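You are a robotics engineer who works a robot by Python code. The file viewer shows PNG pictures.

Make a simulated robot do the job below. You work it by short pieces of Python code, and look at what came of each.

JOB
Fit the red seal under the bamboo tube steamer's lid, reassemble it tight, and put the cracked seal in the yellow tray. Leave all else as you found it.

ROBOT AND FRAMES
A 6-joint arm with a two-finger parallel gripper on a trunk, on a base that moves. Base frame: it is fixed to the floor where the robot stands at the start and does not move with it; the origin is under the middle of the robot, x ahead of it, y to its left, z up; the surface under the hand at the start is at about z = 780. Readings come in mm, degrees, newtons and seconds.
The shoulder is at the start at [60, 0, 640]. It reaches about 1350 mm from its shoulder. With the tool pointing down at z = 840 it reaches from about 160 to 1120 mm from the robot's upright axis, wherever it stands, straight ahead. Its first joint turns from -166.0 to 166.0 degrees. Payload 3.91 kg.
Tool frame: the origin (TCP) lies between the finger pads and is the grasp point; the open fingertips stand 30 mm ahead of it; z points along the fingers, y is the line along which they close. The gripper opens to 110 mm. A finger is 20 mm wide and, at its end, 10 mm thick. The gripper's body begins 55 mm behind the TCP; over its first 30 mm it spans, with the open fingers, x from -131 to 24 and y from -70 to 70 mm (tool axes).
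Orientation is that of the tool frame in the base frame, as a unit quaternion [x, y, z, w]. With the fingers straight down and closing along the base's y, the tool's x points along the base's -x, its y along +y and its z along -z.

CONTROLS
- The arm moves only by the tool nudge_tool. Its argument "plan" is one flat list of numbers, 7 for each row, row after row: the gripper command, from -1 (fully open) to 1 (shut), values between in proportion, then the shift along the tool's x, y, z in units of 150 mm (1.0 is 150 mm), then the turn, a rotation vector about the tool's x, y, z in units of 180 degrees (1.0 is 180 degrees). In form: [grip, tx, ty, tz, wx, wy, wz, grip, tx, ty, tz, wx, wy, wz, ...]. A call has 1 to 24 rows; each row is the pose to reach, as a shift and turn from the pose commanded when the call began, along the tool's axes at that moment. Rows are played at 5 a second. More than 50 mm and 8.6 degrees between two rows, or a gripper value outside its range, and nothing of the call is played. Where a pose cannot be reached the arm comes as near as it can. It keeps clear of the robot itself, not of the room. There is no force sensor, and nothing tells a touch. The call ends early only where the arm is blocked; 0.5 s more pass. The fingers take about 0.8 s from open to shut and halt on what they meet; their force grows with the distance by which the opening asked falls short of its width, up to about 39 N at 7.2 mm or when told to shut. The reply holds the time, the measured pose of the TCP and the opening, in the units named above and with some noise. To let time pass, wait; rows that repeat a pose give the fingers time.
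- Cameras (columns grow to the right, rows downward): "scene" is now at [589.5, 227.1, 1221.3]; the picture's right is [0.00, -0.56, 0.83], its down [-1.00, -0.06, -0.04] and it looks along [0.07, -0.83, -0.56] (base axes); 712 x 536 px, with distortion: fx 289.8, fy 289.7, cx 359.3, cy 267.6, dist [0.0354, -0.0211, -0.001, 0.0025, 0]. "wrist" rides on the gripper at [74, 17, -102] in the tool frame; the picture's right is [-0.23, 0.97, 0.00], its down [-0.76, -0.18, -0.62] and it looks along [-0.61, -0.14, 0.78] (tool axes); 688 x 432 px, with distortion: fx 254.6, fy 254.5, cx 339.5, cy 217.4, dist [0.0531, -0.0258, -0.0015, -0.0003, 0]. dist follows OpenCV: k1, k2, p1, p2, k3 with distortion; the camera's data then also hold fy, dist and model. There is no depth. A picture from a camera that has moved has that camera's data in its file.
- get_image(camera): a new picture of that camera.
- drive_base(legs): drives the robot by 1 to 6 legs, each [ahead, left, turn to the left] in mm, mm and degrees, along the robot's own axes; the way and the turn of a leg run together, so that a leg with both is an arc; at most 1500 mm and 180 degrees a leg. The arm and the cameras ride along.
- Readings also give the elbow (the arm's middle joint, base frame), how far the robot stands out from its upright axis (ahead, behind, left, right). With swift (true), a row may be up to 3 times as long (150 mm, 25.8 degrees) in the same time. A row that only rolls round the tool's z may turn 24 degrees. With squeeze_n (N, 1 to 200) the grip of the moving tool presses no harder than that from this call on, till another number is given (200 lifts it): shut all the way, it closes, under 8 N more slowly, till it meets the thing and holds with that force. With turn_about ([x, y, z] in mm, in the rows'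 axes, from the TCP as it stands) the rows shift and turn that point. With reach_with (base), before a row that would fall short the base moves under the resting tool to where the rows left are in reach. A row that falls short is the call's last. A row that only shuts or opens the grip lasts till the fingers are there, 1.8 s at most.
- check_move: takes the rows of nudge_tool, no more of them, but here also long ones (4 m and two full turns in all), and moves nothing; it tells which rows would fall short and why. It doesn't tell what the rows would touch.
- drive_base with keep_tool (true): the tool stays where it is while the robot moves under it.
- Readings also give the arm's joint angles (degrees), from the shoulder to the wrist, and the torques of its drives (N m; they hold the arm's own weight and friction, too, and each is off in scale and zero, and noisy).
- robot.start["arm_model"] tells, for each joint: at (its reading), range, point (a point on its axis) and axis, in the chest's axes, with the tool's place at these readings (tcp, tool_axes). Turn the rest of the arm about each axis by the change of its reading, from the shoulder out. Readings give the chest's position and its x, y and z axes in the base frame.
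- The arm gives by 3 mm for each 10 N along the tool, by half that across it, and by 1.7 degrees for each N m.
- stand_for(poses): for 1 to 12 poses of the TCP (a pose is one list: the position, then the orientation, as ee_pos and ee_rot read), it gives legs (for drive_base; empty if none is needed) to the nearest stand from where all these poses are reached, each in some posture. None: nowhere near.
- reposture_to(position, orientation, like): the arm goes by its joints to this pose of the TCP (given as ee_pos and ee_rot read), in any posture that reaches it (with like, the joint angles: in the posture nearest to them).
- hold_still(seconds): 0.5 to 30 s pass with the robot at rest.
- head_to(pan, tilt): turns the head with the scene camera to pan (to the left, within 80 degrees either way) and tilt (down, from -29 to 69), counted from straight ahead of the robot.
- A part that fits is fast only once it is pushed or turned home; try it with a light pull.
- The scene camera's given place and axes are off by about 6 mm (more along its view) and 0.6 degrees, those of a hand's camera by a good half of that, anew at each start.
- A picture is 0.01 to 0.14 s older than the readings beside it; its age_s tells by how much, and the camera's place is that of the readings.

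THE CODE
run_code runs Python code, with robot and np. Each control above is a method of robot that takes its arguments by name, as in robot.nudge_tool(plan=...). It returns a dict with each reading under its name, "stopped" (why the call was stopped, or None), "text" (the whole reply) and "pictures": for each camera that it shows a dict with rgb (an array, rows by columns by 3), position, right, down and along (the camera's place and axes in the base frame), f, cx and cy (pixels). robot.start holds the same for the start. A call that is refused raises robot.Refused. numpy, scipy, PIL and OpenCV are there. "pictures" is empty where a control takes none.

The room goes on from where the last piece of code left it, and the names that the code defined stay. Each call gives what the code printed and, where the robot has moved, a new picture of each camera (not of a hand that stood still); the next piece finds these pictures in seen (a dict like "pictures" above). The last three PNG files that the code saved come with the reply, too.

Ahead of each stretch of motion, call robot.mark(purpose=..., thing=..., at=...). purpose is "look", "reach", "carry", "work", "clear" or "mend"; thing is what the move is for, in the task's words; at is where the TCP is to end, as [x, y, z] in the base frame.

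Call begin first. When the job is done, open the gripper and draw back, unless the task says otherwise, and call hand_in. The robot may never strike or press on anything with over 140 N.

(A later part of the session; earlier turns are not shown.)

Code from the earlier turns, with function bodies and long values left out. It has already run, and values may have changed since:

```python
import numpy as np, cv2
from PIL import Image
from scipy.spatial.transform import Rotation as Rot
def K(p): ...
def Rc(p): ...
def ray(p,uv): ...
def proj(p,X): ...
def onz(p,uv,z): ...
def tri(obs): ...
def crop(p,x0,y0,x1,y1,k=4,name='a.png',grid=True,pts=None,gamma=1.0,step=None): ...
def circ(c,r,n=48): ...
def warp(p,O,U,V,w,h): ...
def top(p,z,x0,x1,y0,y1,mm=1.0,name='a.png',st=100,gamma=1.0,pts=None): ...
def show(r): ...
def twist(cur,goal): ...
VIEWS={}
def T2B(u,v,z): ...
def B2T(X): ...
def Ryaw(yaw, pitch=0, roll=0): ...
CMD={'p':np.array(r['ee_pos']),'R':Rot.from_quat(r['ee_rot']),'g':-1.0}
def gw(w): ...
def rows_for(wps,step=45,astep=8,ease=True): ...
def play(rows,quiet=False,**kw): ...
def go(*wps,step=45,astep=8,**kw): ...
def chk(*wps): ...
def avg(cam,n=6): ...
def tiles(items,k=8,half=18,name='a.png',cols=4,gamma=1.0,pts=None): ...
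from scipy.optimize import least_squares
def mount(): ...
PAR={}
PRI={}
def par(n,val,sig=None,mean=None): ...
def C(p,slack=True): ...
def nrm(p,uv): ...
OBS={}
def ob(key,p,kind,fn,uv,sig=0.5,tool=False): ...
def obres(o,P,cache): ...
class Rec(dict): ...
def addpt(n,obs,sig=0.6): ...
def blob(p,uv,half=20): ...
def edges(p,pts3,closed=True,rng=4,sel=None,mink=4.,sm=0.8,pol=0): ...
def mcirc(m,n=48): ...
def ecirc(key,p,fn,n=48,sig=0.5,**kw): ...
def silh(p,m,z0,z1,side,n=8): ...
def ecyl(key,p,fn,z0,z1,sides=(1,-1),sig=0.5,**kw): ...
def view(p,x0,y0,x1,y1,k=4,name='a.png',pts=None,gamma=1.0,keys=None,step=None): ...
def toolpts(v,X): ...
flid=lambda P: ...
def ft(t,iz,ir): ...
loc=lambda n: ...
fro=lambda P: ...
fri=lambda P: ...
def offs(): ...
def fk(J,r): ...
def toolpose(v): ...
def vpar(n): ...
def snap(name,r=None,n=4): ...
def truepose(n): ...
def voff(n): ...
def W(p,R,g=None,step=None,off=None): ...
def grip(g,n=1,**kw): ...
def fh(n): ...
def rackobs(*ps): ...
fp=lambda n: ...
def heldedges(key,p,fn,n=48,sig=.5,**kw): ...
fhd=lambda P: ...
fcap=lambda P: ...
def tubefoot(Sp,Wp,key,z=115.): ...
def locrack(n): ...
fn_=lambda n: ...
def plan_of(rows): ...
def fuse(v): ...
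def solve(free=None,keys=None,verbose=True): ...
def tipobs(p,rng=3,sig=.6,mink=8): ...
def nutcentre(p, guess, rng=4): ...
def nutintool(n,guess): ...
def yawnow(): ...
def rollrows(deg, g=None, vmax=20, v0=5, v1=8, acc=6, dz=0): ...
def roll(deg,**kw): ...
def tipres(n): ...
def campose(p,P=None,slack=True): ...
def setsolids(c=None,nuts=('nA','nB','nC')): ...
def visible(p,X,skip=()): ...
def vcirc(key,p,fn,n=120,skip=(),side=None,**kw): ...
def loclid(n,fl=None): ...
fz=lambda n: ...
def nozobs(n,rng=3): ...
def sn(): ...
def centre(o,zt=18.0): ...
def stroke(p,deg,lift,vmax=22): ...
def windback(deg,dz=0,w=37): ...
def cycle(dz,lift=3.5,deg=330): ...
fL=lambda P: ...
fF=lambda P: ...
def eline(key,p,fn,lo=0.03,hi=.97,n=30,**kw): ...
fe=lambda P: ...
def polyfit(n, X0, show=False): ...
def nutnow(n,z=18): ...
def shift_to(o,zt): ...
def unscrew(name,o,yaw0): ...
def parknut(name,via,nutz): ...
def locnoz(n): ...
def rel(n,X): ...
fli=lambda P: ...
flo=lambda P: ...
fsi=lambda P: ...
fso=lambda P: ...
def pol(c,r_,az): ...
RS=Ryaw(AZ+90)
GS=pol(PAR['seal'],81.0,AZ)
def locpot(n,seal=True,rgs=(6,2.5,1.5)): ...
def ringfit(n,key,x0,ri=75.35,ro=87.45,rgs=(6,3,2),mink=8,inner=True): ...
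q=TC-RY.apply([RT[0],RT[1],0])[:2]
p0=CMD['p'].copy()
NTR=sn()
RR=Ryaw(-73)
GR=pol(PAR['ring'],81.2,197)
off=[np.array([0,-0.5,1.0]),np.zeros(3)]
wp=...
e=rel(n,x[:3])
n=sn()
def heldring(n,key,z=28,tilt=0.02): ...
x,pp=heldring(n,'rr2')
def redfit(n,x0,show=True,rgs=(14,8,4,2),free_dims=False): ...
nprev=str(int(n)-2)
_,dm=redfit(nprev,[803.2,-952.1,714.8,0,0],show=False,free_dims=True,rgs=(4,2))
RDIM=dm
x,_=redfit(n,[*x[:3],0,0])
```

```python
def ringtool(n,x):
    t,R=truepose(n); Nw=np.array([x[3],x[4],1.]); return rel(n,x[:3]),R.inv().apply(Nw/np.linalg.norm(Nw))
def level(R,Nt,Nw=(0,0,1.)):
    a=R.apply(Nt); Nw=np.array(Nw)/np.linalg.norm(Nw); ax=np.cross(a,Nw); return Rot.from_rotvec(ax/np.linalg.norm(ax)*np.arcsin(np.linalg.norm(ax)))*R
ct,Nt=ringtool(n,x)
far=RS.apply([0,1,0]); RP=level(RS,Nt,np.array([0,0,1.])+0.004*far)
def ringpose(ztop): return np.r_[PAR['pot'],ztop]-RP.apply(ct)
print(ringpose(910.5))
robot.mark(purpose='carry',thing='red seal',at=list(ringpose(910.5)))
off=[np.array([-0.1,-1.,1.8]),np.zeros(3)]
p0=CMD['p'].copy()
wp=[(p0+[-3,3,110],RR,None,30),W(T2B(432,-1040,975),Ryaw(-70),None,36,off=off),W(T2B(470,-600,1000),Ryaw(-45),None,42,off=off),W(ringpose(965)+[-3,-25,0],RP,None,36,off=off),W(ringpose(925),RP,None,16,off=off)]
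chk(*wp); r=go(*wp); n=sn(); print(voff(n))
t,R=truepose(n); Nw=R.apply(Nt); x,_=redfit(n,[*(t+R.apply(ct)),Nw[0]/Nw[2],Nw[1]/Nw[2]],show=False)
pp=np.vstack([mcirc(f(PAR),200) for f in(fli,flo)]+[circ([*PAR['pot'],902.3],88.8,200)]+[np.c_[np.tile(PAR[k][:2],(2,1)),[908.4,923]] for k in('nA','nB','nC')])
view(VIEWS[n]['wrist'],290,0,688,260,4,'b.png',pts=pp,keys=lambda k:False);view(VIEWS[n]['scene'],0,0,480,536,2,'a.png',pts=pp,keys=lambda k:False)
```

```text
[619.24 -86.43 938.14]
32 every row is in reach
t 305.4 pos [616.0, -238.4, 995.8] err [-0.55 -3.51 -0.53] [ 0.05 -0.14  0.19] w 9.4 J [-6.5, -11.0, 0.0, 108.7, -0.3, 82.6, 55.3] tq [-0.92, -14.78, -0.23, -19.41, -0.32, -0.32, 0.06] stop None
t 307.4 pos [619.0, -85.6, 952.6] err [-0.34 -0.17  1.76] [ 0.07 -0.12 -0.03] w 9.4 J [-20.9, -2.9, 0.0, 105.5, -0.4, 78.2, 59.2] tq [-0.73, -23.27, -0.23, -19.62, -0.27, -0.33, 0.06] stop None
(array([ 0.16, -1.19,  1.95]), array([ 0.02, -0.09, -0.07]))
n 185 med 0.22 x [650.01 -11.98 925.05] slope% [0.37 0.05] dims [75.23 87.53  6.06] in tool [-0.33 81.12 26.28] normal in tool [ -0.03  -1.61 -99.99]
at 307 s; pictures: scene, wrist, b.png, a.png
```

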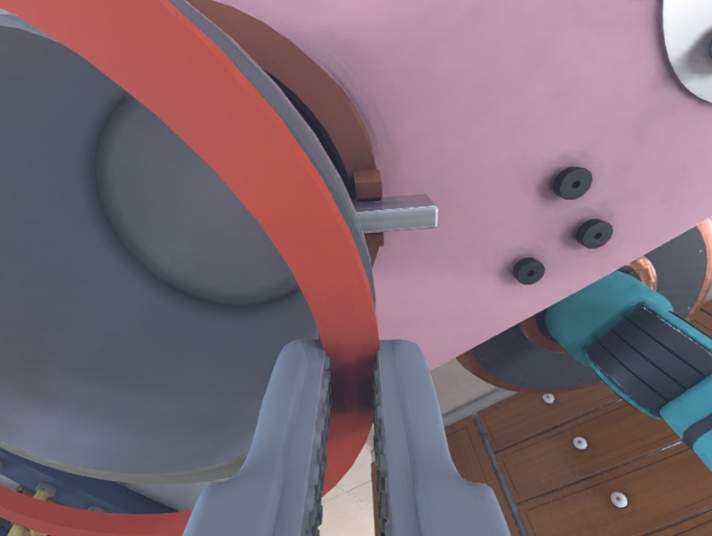

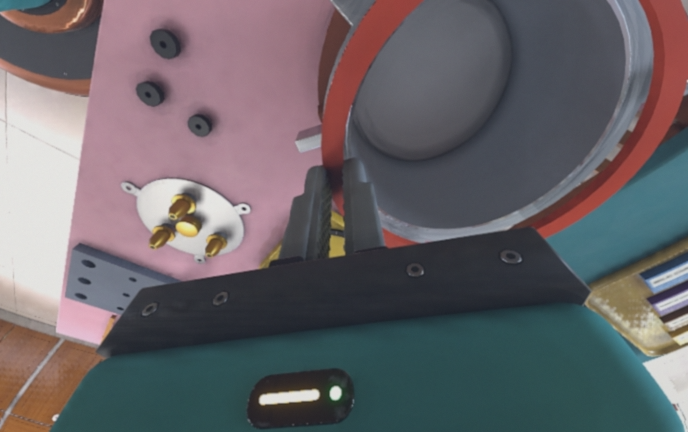

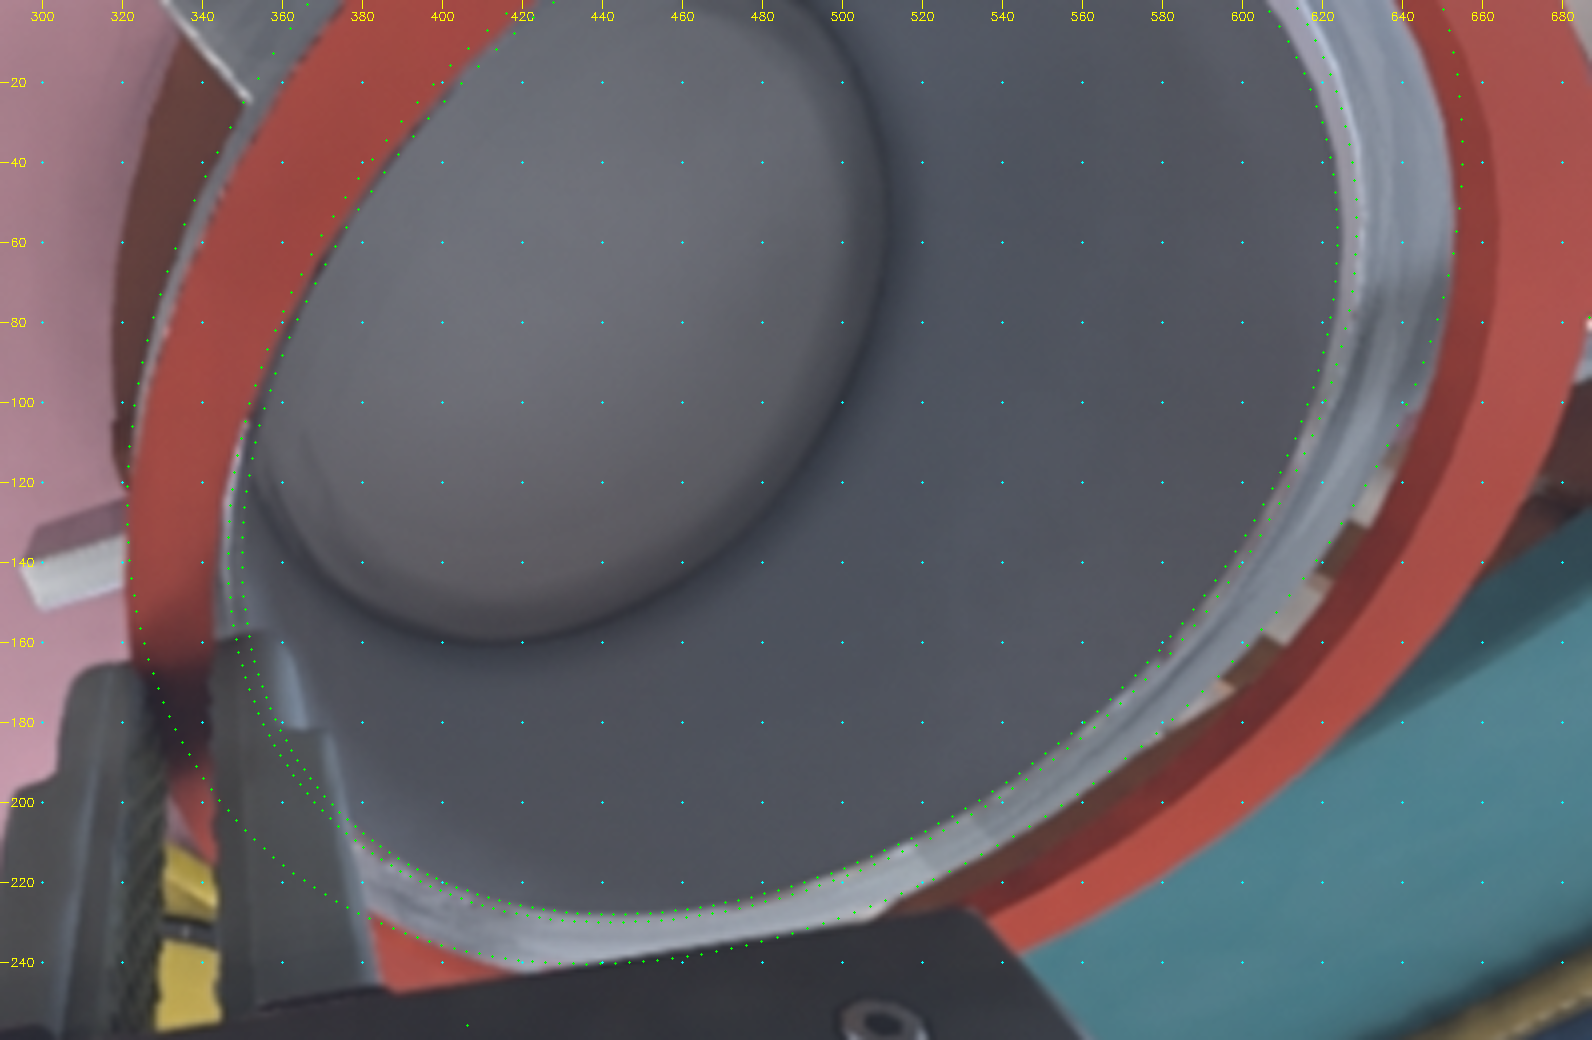

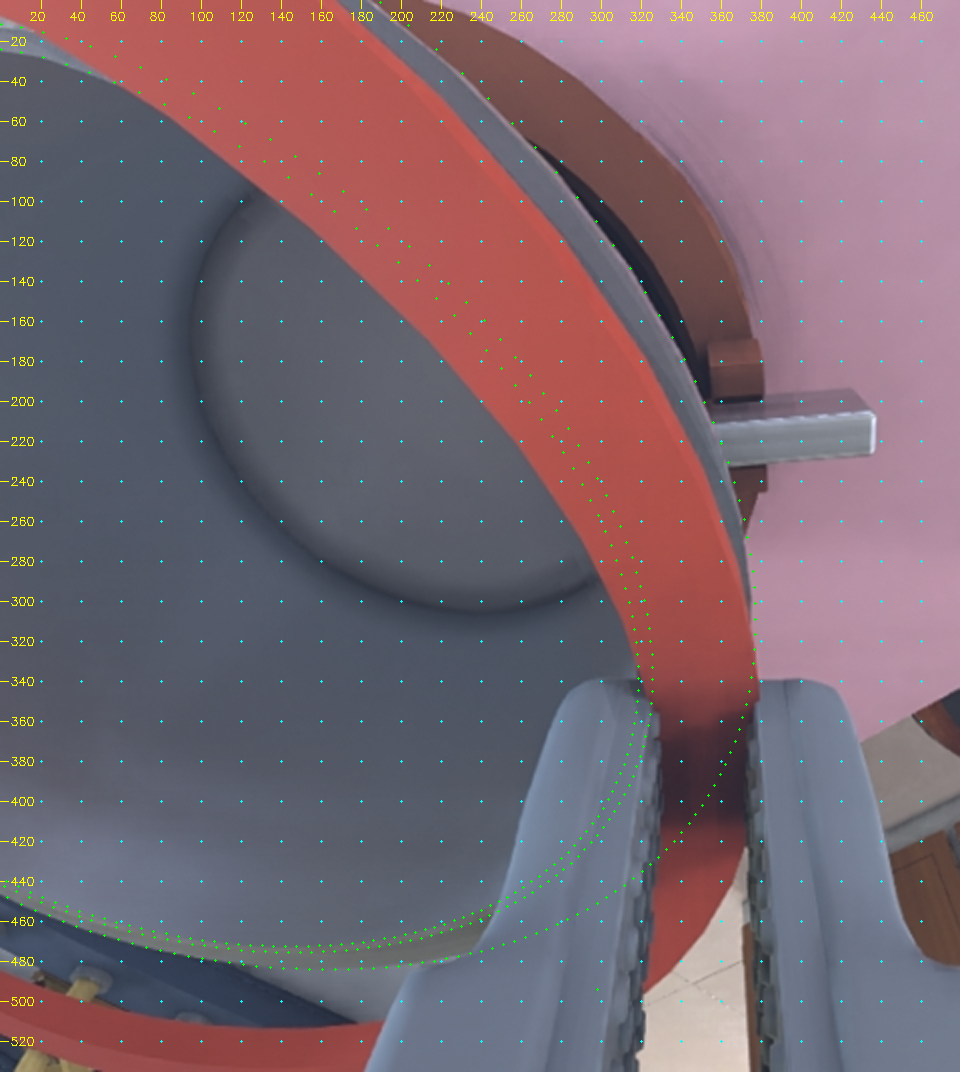

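```python
par('flg',[902.3,88.8],[.3,.3]); ffl=lambda P:[*P['pot'],*P['flg']]
def notred(p,X,m=5):
    im=p['rgb'].astype(float); red=((im[...,0]-np.maximum(im[...,1],im[...,2]))/(im[...,0]+25)>.22).astype(np.uint8); red=cv2.dilate(red,np.ones((2*m+1,2*m+1),np.uint8))
    uv=np.nan_to_num(proj(C(p),X),nan=-1).round().astype(int); ok=(uv[:,0]>=0)&(uv[:,1]>=0)&(uv[:,0]<im.shape[1])&(uv[:,1]<im.shape[0])
    out=np.zeros(len(X),bool); out[ok]=red[uv[ok,1],uv[ok,0]]==0; return out
def locpot2(n,rgs=(4,2,1.5)):
    vpar(n); PRI['v'+n]=(np.zeros(6),np.array([1.2,1.2,.7,.07,.07,.1])); cnt={}
    for rg in rgs:
        for c in('scene','wrist'):
            p=VIEWS[n][c]; o=C(p)['position']
            for key,f,side in(('li',fli,0),('fl',ffl,-1)):
                m=f(PAR);X=mcirc(m,240); ok=visible(p,X)&notred(p,X,3)
                if side: ok&=((X[:,:2]-m[:2])*(o[:2]-X[:,:2])).sum(1)<0
                cnt[key+c]=len(ecirc(key,p,f,n=240,rng=rg,mink=10,sel=lambda i,u:ok[i],sig=.4))
        solve(free=lambda m:m=='v'+n,verbose=False)
    return cnt,{k[0]+k[2][0]:round(float(np.median(np.abs(obres(o,PAR,{})))),2) for k,o in OBS.items() if k[1]==n}
def ringnow(n):
    t,R=truepose(n); Nw=R.apply(Nt); return redfit(n,[*(t+R.apply(ct)),Nw[0]/Nw[2],Nw[1]/Nw[2]],show=False,rgs=(8,4,2))[0]
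print(locpot2(n),voff(n)); x=ringnow(n); d=np.r_[PAR['pot'],914.8]-x[:3]; print(d)
r=go((CMD['p']+d,None,None,3.5)); n=sn(); print(locpot2(n),voff(n)); x=ringnow(n); d=np.r_[PAR['pot'],910.3]-x[:3]; print(d)
view(VIEWS[n]['wrist'],290,0,688,260,4,'b.png',keys=lambda k:True)
```

```text
({'liscene': 4, 'flscene': 20, 'liwrist': 60, 'flwrist': 4}, {'lis': 0.23, 'fls': 0.05, 'liw': 0.28, 'flw': 0.17}) (array([-0.11, -1.76,  1.9 ]), array([ 0.02, -0.07, -0.07]))
n 185 med 0.22 x [649.74 -12.54 925.01] slope% [0.4  0.03] dims [75.23 87.53  6.06] in tool [-0.33 81.12 26.28] normal in tool [ -0.03  -1.61 -99.99]
[ -0.32   0.84 -10.21]
t 308.4 pos [618.8, -85.4, 943.5] err [-0.22 -0.81  2.87] [ 0.07 -0.12 -0.03] w 9.4 J [-21.1, -2.7, 0.0, 106.4, -0.4, 77.1, 59.4] tq [-0.93, -23.69, -0.46, -19.5, -0.26, -0.32, 0.02] stop None
({'liscene': 24, 'flscene': 14, 'liwrist': 38, 'flwrist': 0}, {'lis': 0.4, 'fls': 0.41, 'liw': 0.24}) (array([-0.27, -1.03,  2.69]), array([ 0.03, -0.1 , -0.05]))
n 187 med 0.28 x [649.32 -10.97 915.66] slope% [ 0.14 -0.04] dims [75.23 87.53  6.05] in tool [-0.39 81.14 26.23] normal in tool [  0.15  -1.73 -99.98]
[ 0.1  -0.73 -5.36]
at 308 s; pictures: scene, wrist, b.png
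```

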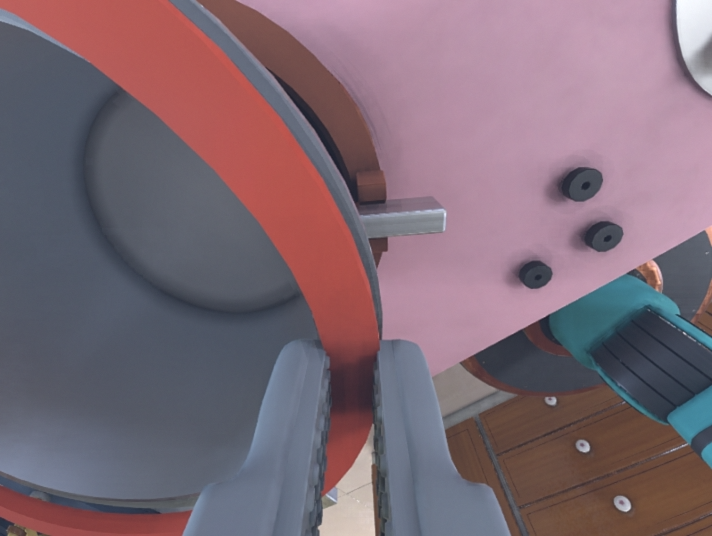

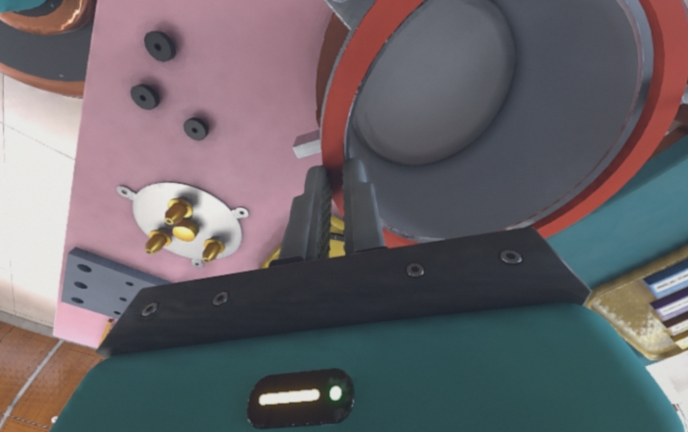

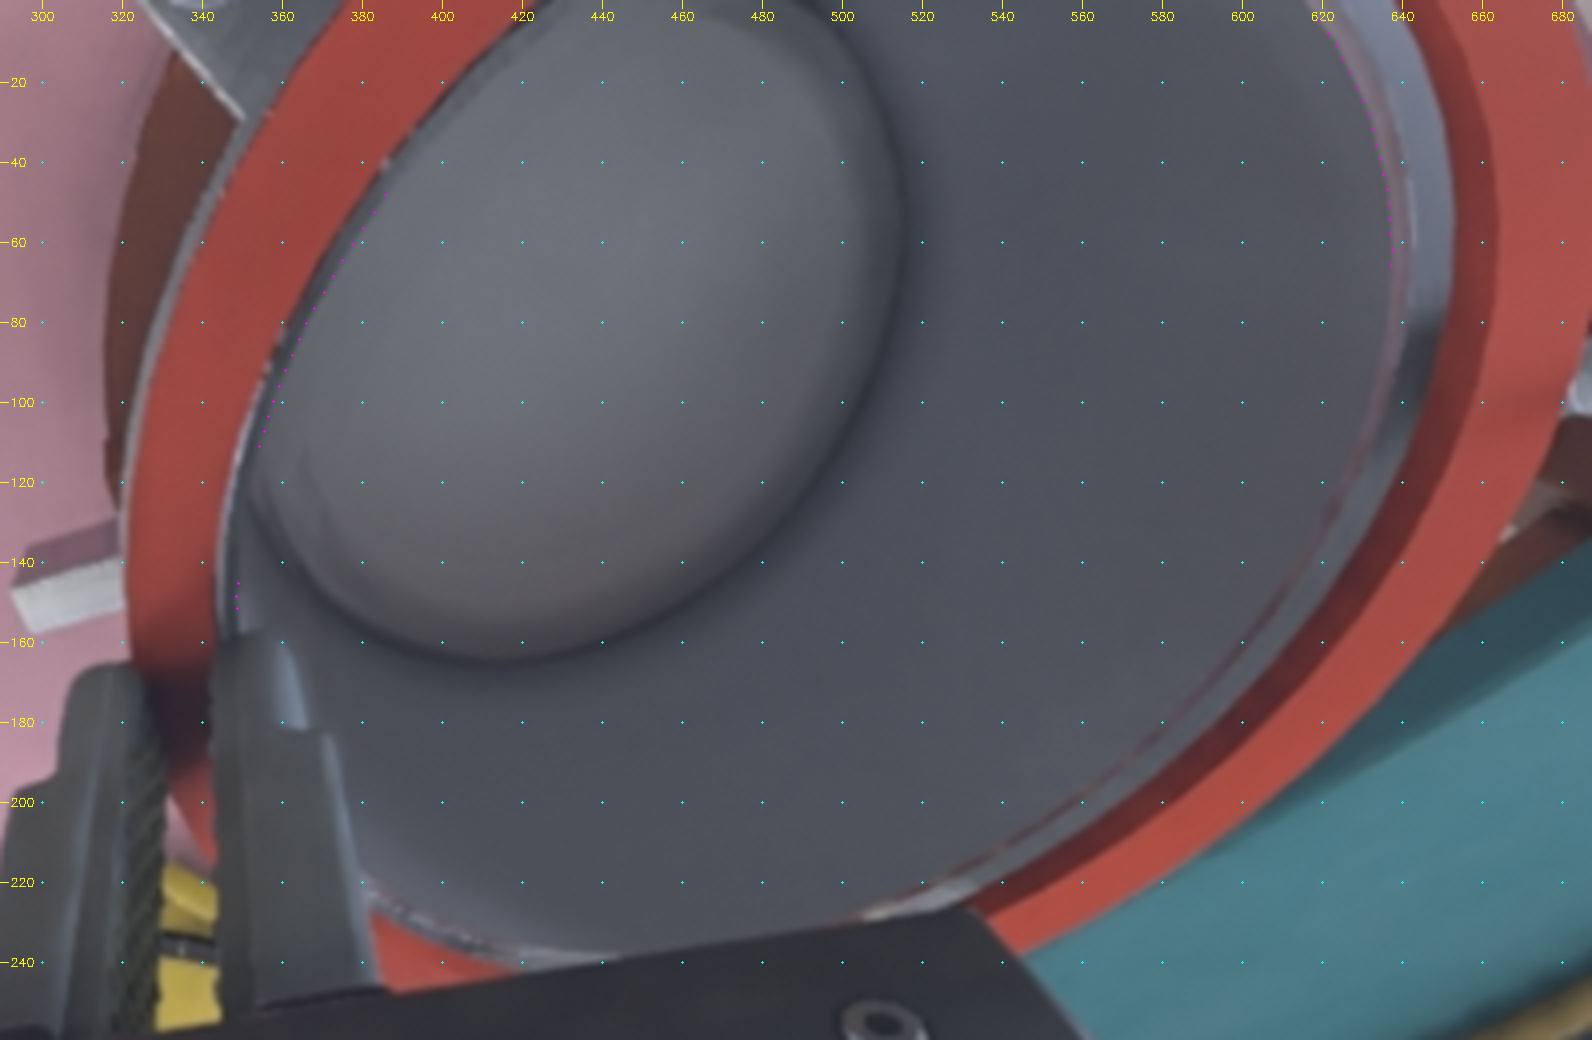

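```python
r=go((CMD['p']+d*[.6,.6,1]+[0,0,-.4],None,None,2)); n=sn(); print(locpot2(n),truepose(n)[0]); x=ringnow(n); print(np.r_[PAR['pot'],908.3]-x[:3])
```

```text
t 309.3 pos [618.3, -86.0, 937.9] err [-0.78 -0.97  3.03] [ 0.07 -0.12 -0.03] w 9.4 J [-21.1, -2.6, 0.0, 106.9, -0.3, 76.6, 59.4] tq [-0.36, -22.0, -0.16, -18.58, -0.48, -0.38, 0.07] stop None
({'liscene': 11, 'flscene': 0, 'liwrist': 53, 'flwrist': 0}, {'lis': 0.23, 'liw': 0.25}) [617.55 -88.04 937.84]
n 156 med 0.23 x [648.13 -13.43 911.18] slope% [ 1.18 -1.47] dims [75.23 87.53  6.06] in tool [-0.38 81.1  25.21] normal in tool [ -1.27  -2.7  -99.96]
[ 1.28  1.73 -2.88]
at 309 s; pictures: scene, wrist
```

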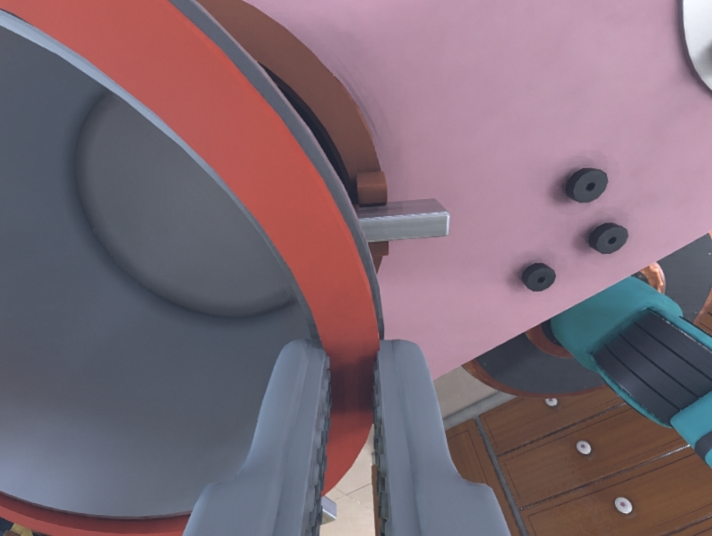

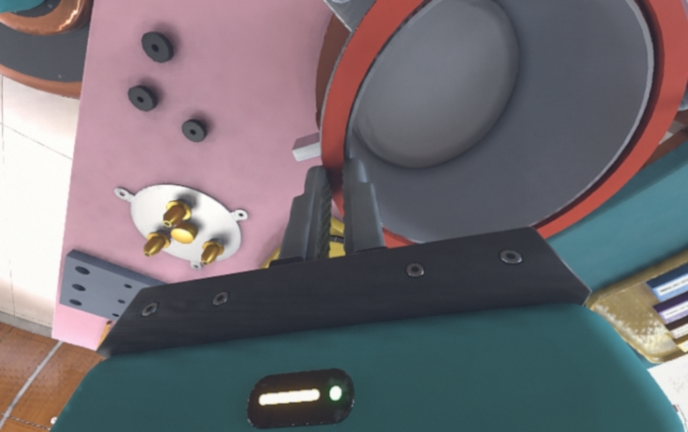

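```python
pp=np.vstack([mcirc(f(PAR),200) for f in(fli,flo)]+[circ([*PAR['pot'],902.3],88.8,200)]+[np.c_[np.tile(PAR[k][:2],(2,1)),[908.4,923]] for k in('nA','nB','nC')])
view(VIEWS[n]['wrist'],290,0,688,260,4,'b.png',pts=pp,gamma=.8);view(VIEWS[n]['scene'],0,0,400,536,3,'a.png',pts=pp,gamma=.8)
print(voff(n),toolpose(n)[0],PAR['v'+n])
```

```text
(array([-1.52, -3.02,  2.97]), array([ 0.04, -0.05, -0.08])) [618.31 -86.34 937.59] [-0.75 -1.7   0.25  0.01  0.02  0.  ]
at 309 s; pictures: b.png, a.png
```

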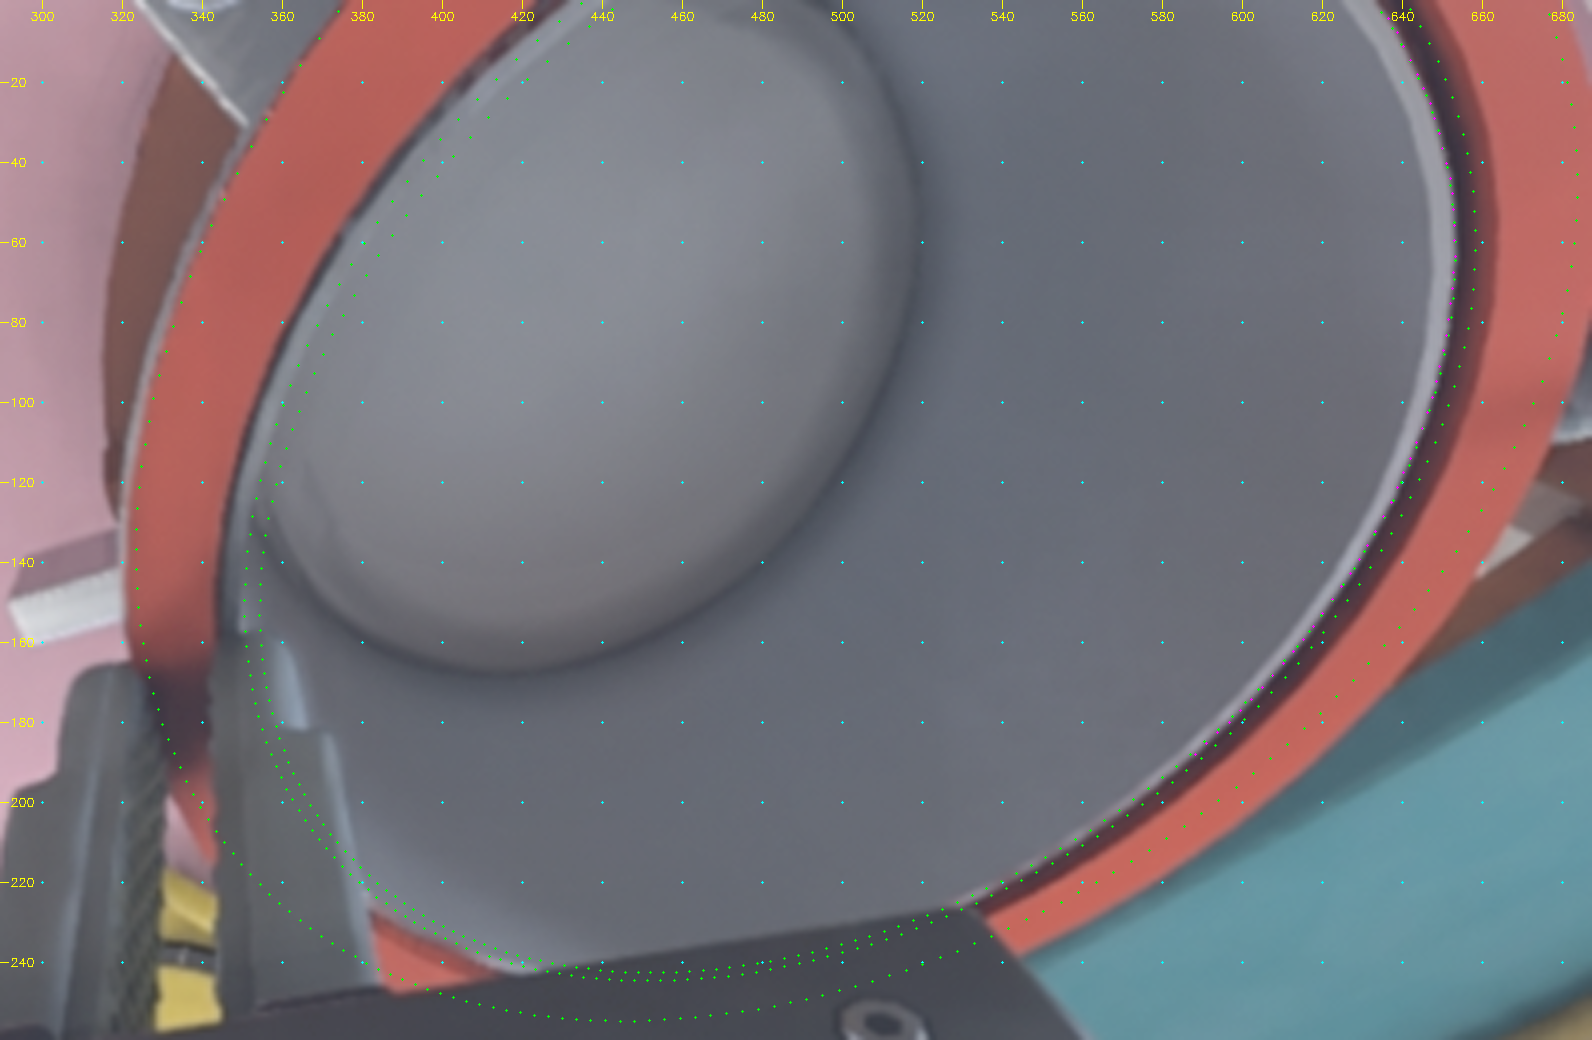

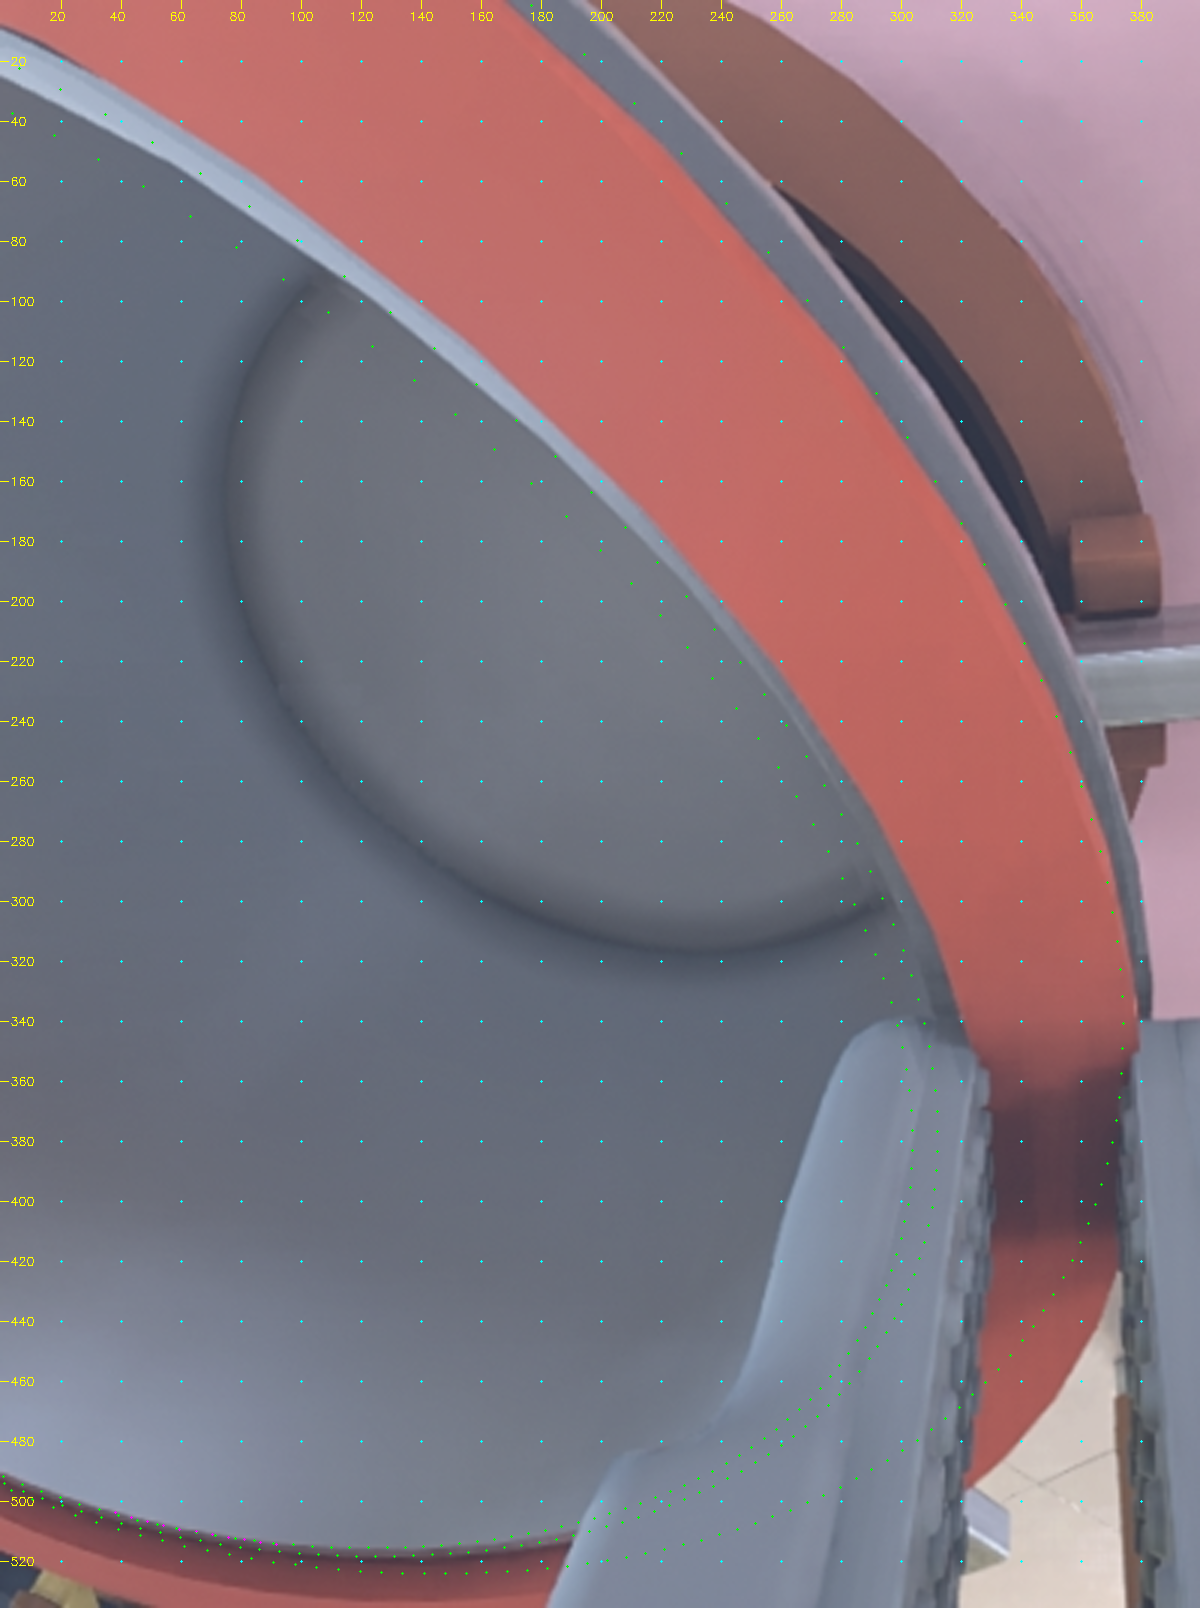

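```python
def polar_sign(p,m):
    # +1 if the edge finder's normal points outward from the circle
    X=mcirc(m,240); uv=proj(C(p),X); ok=np.flatnonzero(np.isfinite(uv).all(1)&(np.abs(uv-[350,230])<330).all(1))
    for i0 in ok[len(ok)//2:]:
        a_,b_,cc=proj(C(p),np.array([X[i0-1],X[(i0+1)%240],X[i0]+(X[i0]-np.array(m[:3]))*0.02]))
        if np.isfinite([a_,b_,cc]).all():
            tt=b_-a_; return np.sign(np.array([tt[1],-tt[0]])@(cc-(a_+b_)/2))
    return 1
def locpot3(n,rgs=(8,4,2),reset=True):
    vpar(n); PRI['v'+n]=(np.zeros(6),np.array([1.2,1.2,.7,.07,.07,.1])); cnt={}
    if reset: PAR['v'+n][:]=0
    for k in [k for k in OBS if k[1]==n]: del OBS[k]
    for rg in rgs:
        for c in('scene','wrist'):
            p=VIEWS[n][c]; o=C(p)['position']
            for key,f,side,pl in(('li',fli,0,1),('lo',flo,-1,-1),('fl',ffl,-1,0)):
                m=f(PAR);X=mcirc(m,240); ok=visible(p,X)&notred(p,X,1 if key!='fl' else 3)
                if side: ok&=((X[:,:2]-m[:2])*(o[:2]-X[:,:2])).sum(1)<0
                cnt[key+c[0]]=len(ecirc(key,p,f,n=240,rng=rg*(1 if c=='scene' else .6),mink=14,sel=lambda i,u:ok[i],sig=.4,pol=pl*polar_sign(p,m)))
        solve(free=lambda m:m=='v'+n,verbose=False)
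    return cnt,{k[0]+k[2][0]:round(float(np.median(np.abs(obres(o,PAR,{})))),2) for k,o in OBS.items() if k[1]==n}
print(locpot3(n),truepose(n)[0],voff(n)); x=ringnow(n); print(np.r_[PAR['pot'],908.3]-x[:3])
view(VIEWS[n]['wrist'],290,0,688,260,4,'b.png',pts=pp,gamma=.8);view(VIEWS[n]['scene'],0,0,400,536,3,'a.png',pts=pp,gamma=.8)
```

```text
({'lis': 21, 'los': 16, 'fls': 3, 'liw': 54, 'low': 51, 'flw': 0}, {'lis': 0.46, 'los': 0.23, 'liw': 0.15, 'low': 0.55, 'fls': 0.23}) [618.22 -85.68 938.37] (array([-0.86, -0.65,  3.5 ]), array([-0.07,  0.09, -0.08]))
n 156 med 0.23 x [648.73 -11.11 911.5 ] slope% [ 1.42 -1.28] dims [75.23 87.53  6.06] in tool [-0.38 81.1  25.21] normal in tool [ -1.27  -2.7  -99.96]
[ 0.69 -0.59 -3.2 ]
at 309 s; pictures: b.png, a.png
```

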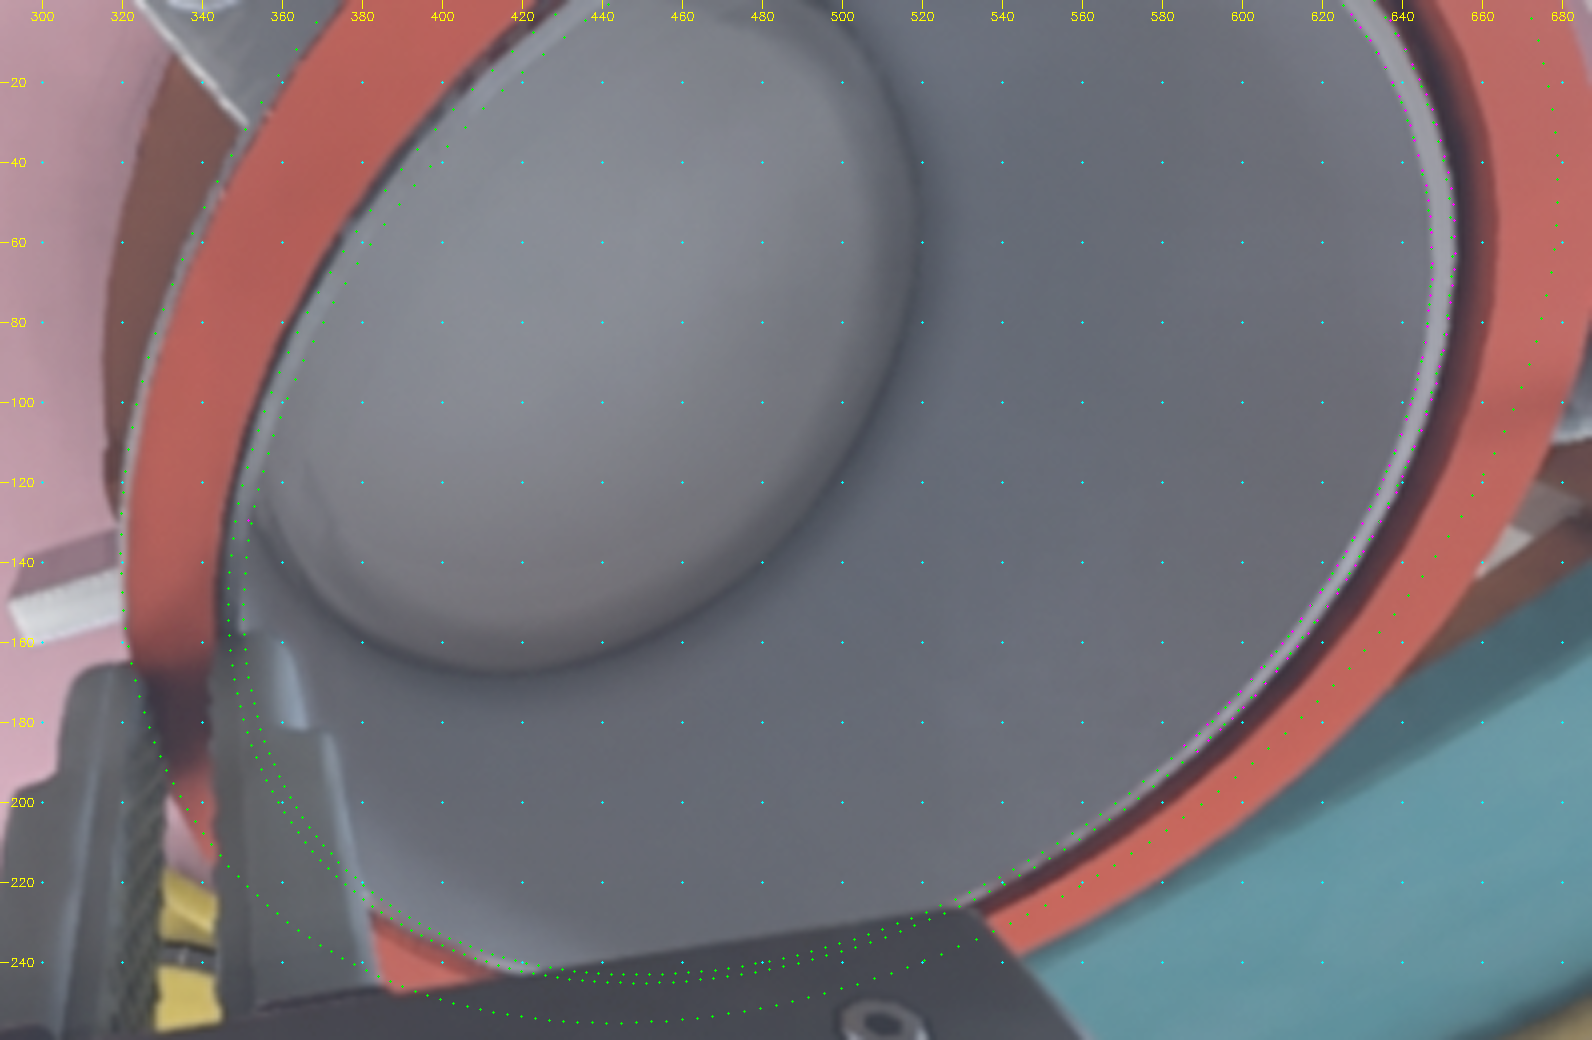

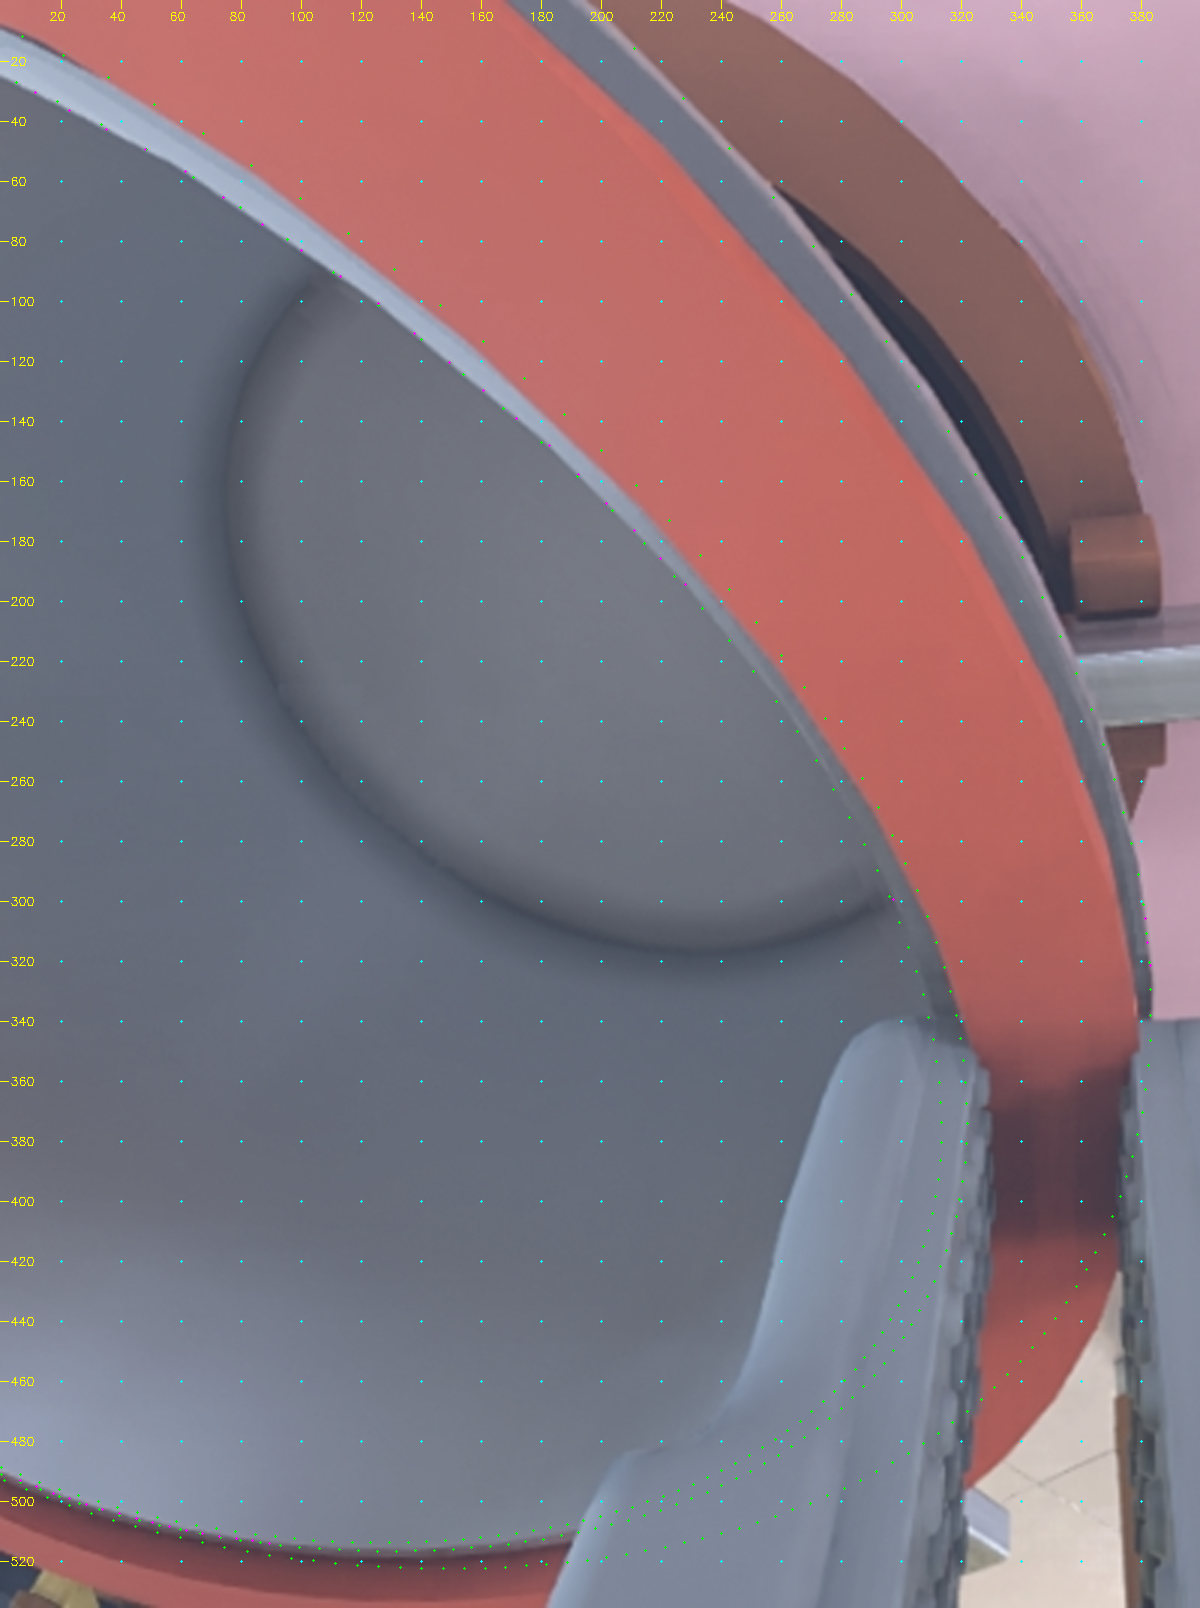

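```python
robot.mark(purpose='clear',thing='red seal',at=[GS[0],GS[1],975])
grip(gw(19))
r=go((CMD['p']+[0,0,38],RS,gw(24),12)); n=sn(); NSE=n
print(locpot3(n),voff(n)); x,_=redfit(n,[*PAR['pot'],908.5,0,0],rgs=(8,4,2)); print(np.r_[PAR['pot'],908.3]-x[:3])
```

```text
t 309.8 pos [618.4, -86.3, 937.9] err [-0.68 -1.27  3.03] [ 0.07 -0.12 -0.03] w 18.5 J [-21.1, -2.6, 0.0, 106.8, -0.3, 76.6, 59.3] tq [-0.93, -20.73, -0.25, -18.21, -0.47, -0.51, 0.04] stop None
t 312.0 pos [619.0, -85.6, 974.2] err [-0.08 -0.57  1.33] [-0.25 -0.07 -0.15] w 23.5 J [-21.0, -3.4, 0.0, 103.7, -0.3, 79.6, 59.2] tq [-1.59, -22.98, -0.27, -19.27, -0.37, -0.29, 0.11] stop None
({'lis': 65, 'los': 71, 'fls': 6, 'liw': 140, 'low': 100, 'flw': 0}, {'lis': 0.42, 'los': 0.16, 'fls': 0.49, 'liw': 0.11, 'low': 0.6}) (array([-0.28, -1.25,  2.23]), array([-0.35, -0.08, -0.13]))
n 295 med 0.59 x [649.2  -11.51 909.71] slope% [-1.55  0.73] dims [75.23 87.42  6.05] in tool [ 0.23 81.04 64.98] normal in tool [  1.36  -0.42 -99.99]
[ 0.21 -0.19 -1.41]
at 312 s; pictures: scene, wrist, b.png, a.png
```

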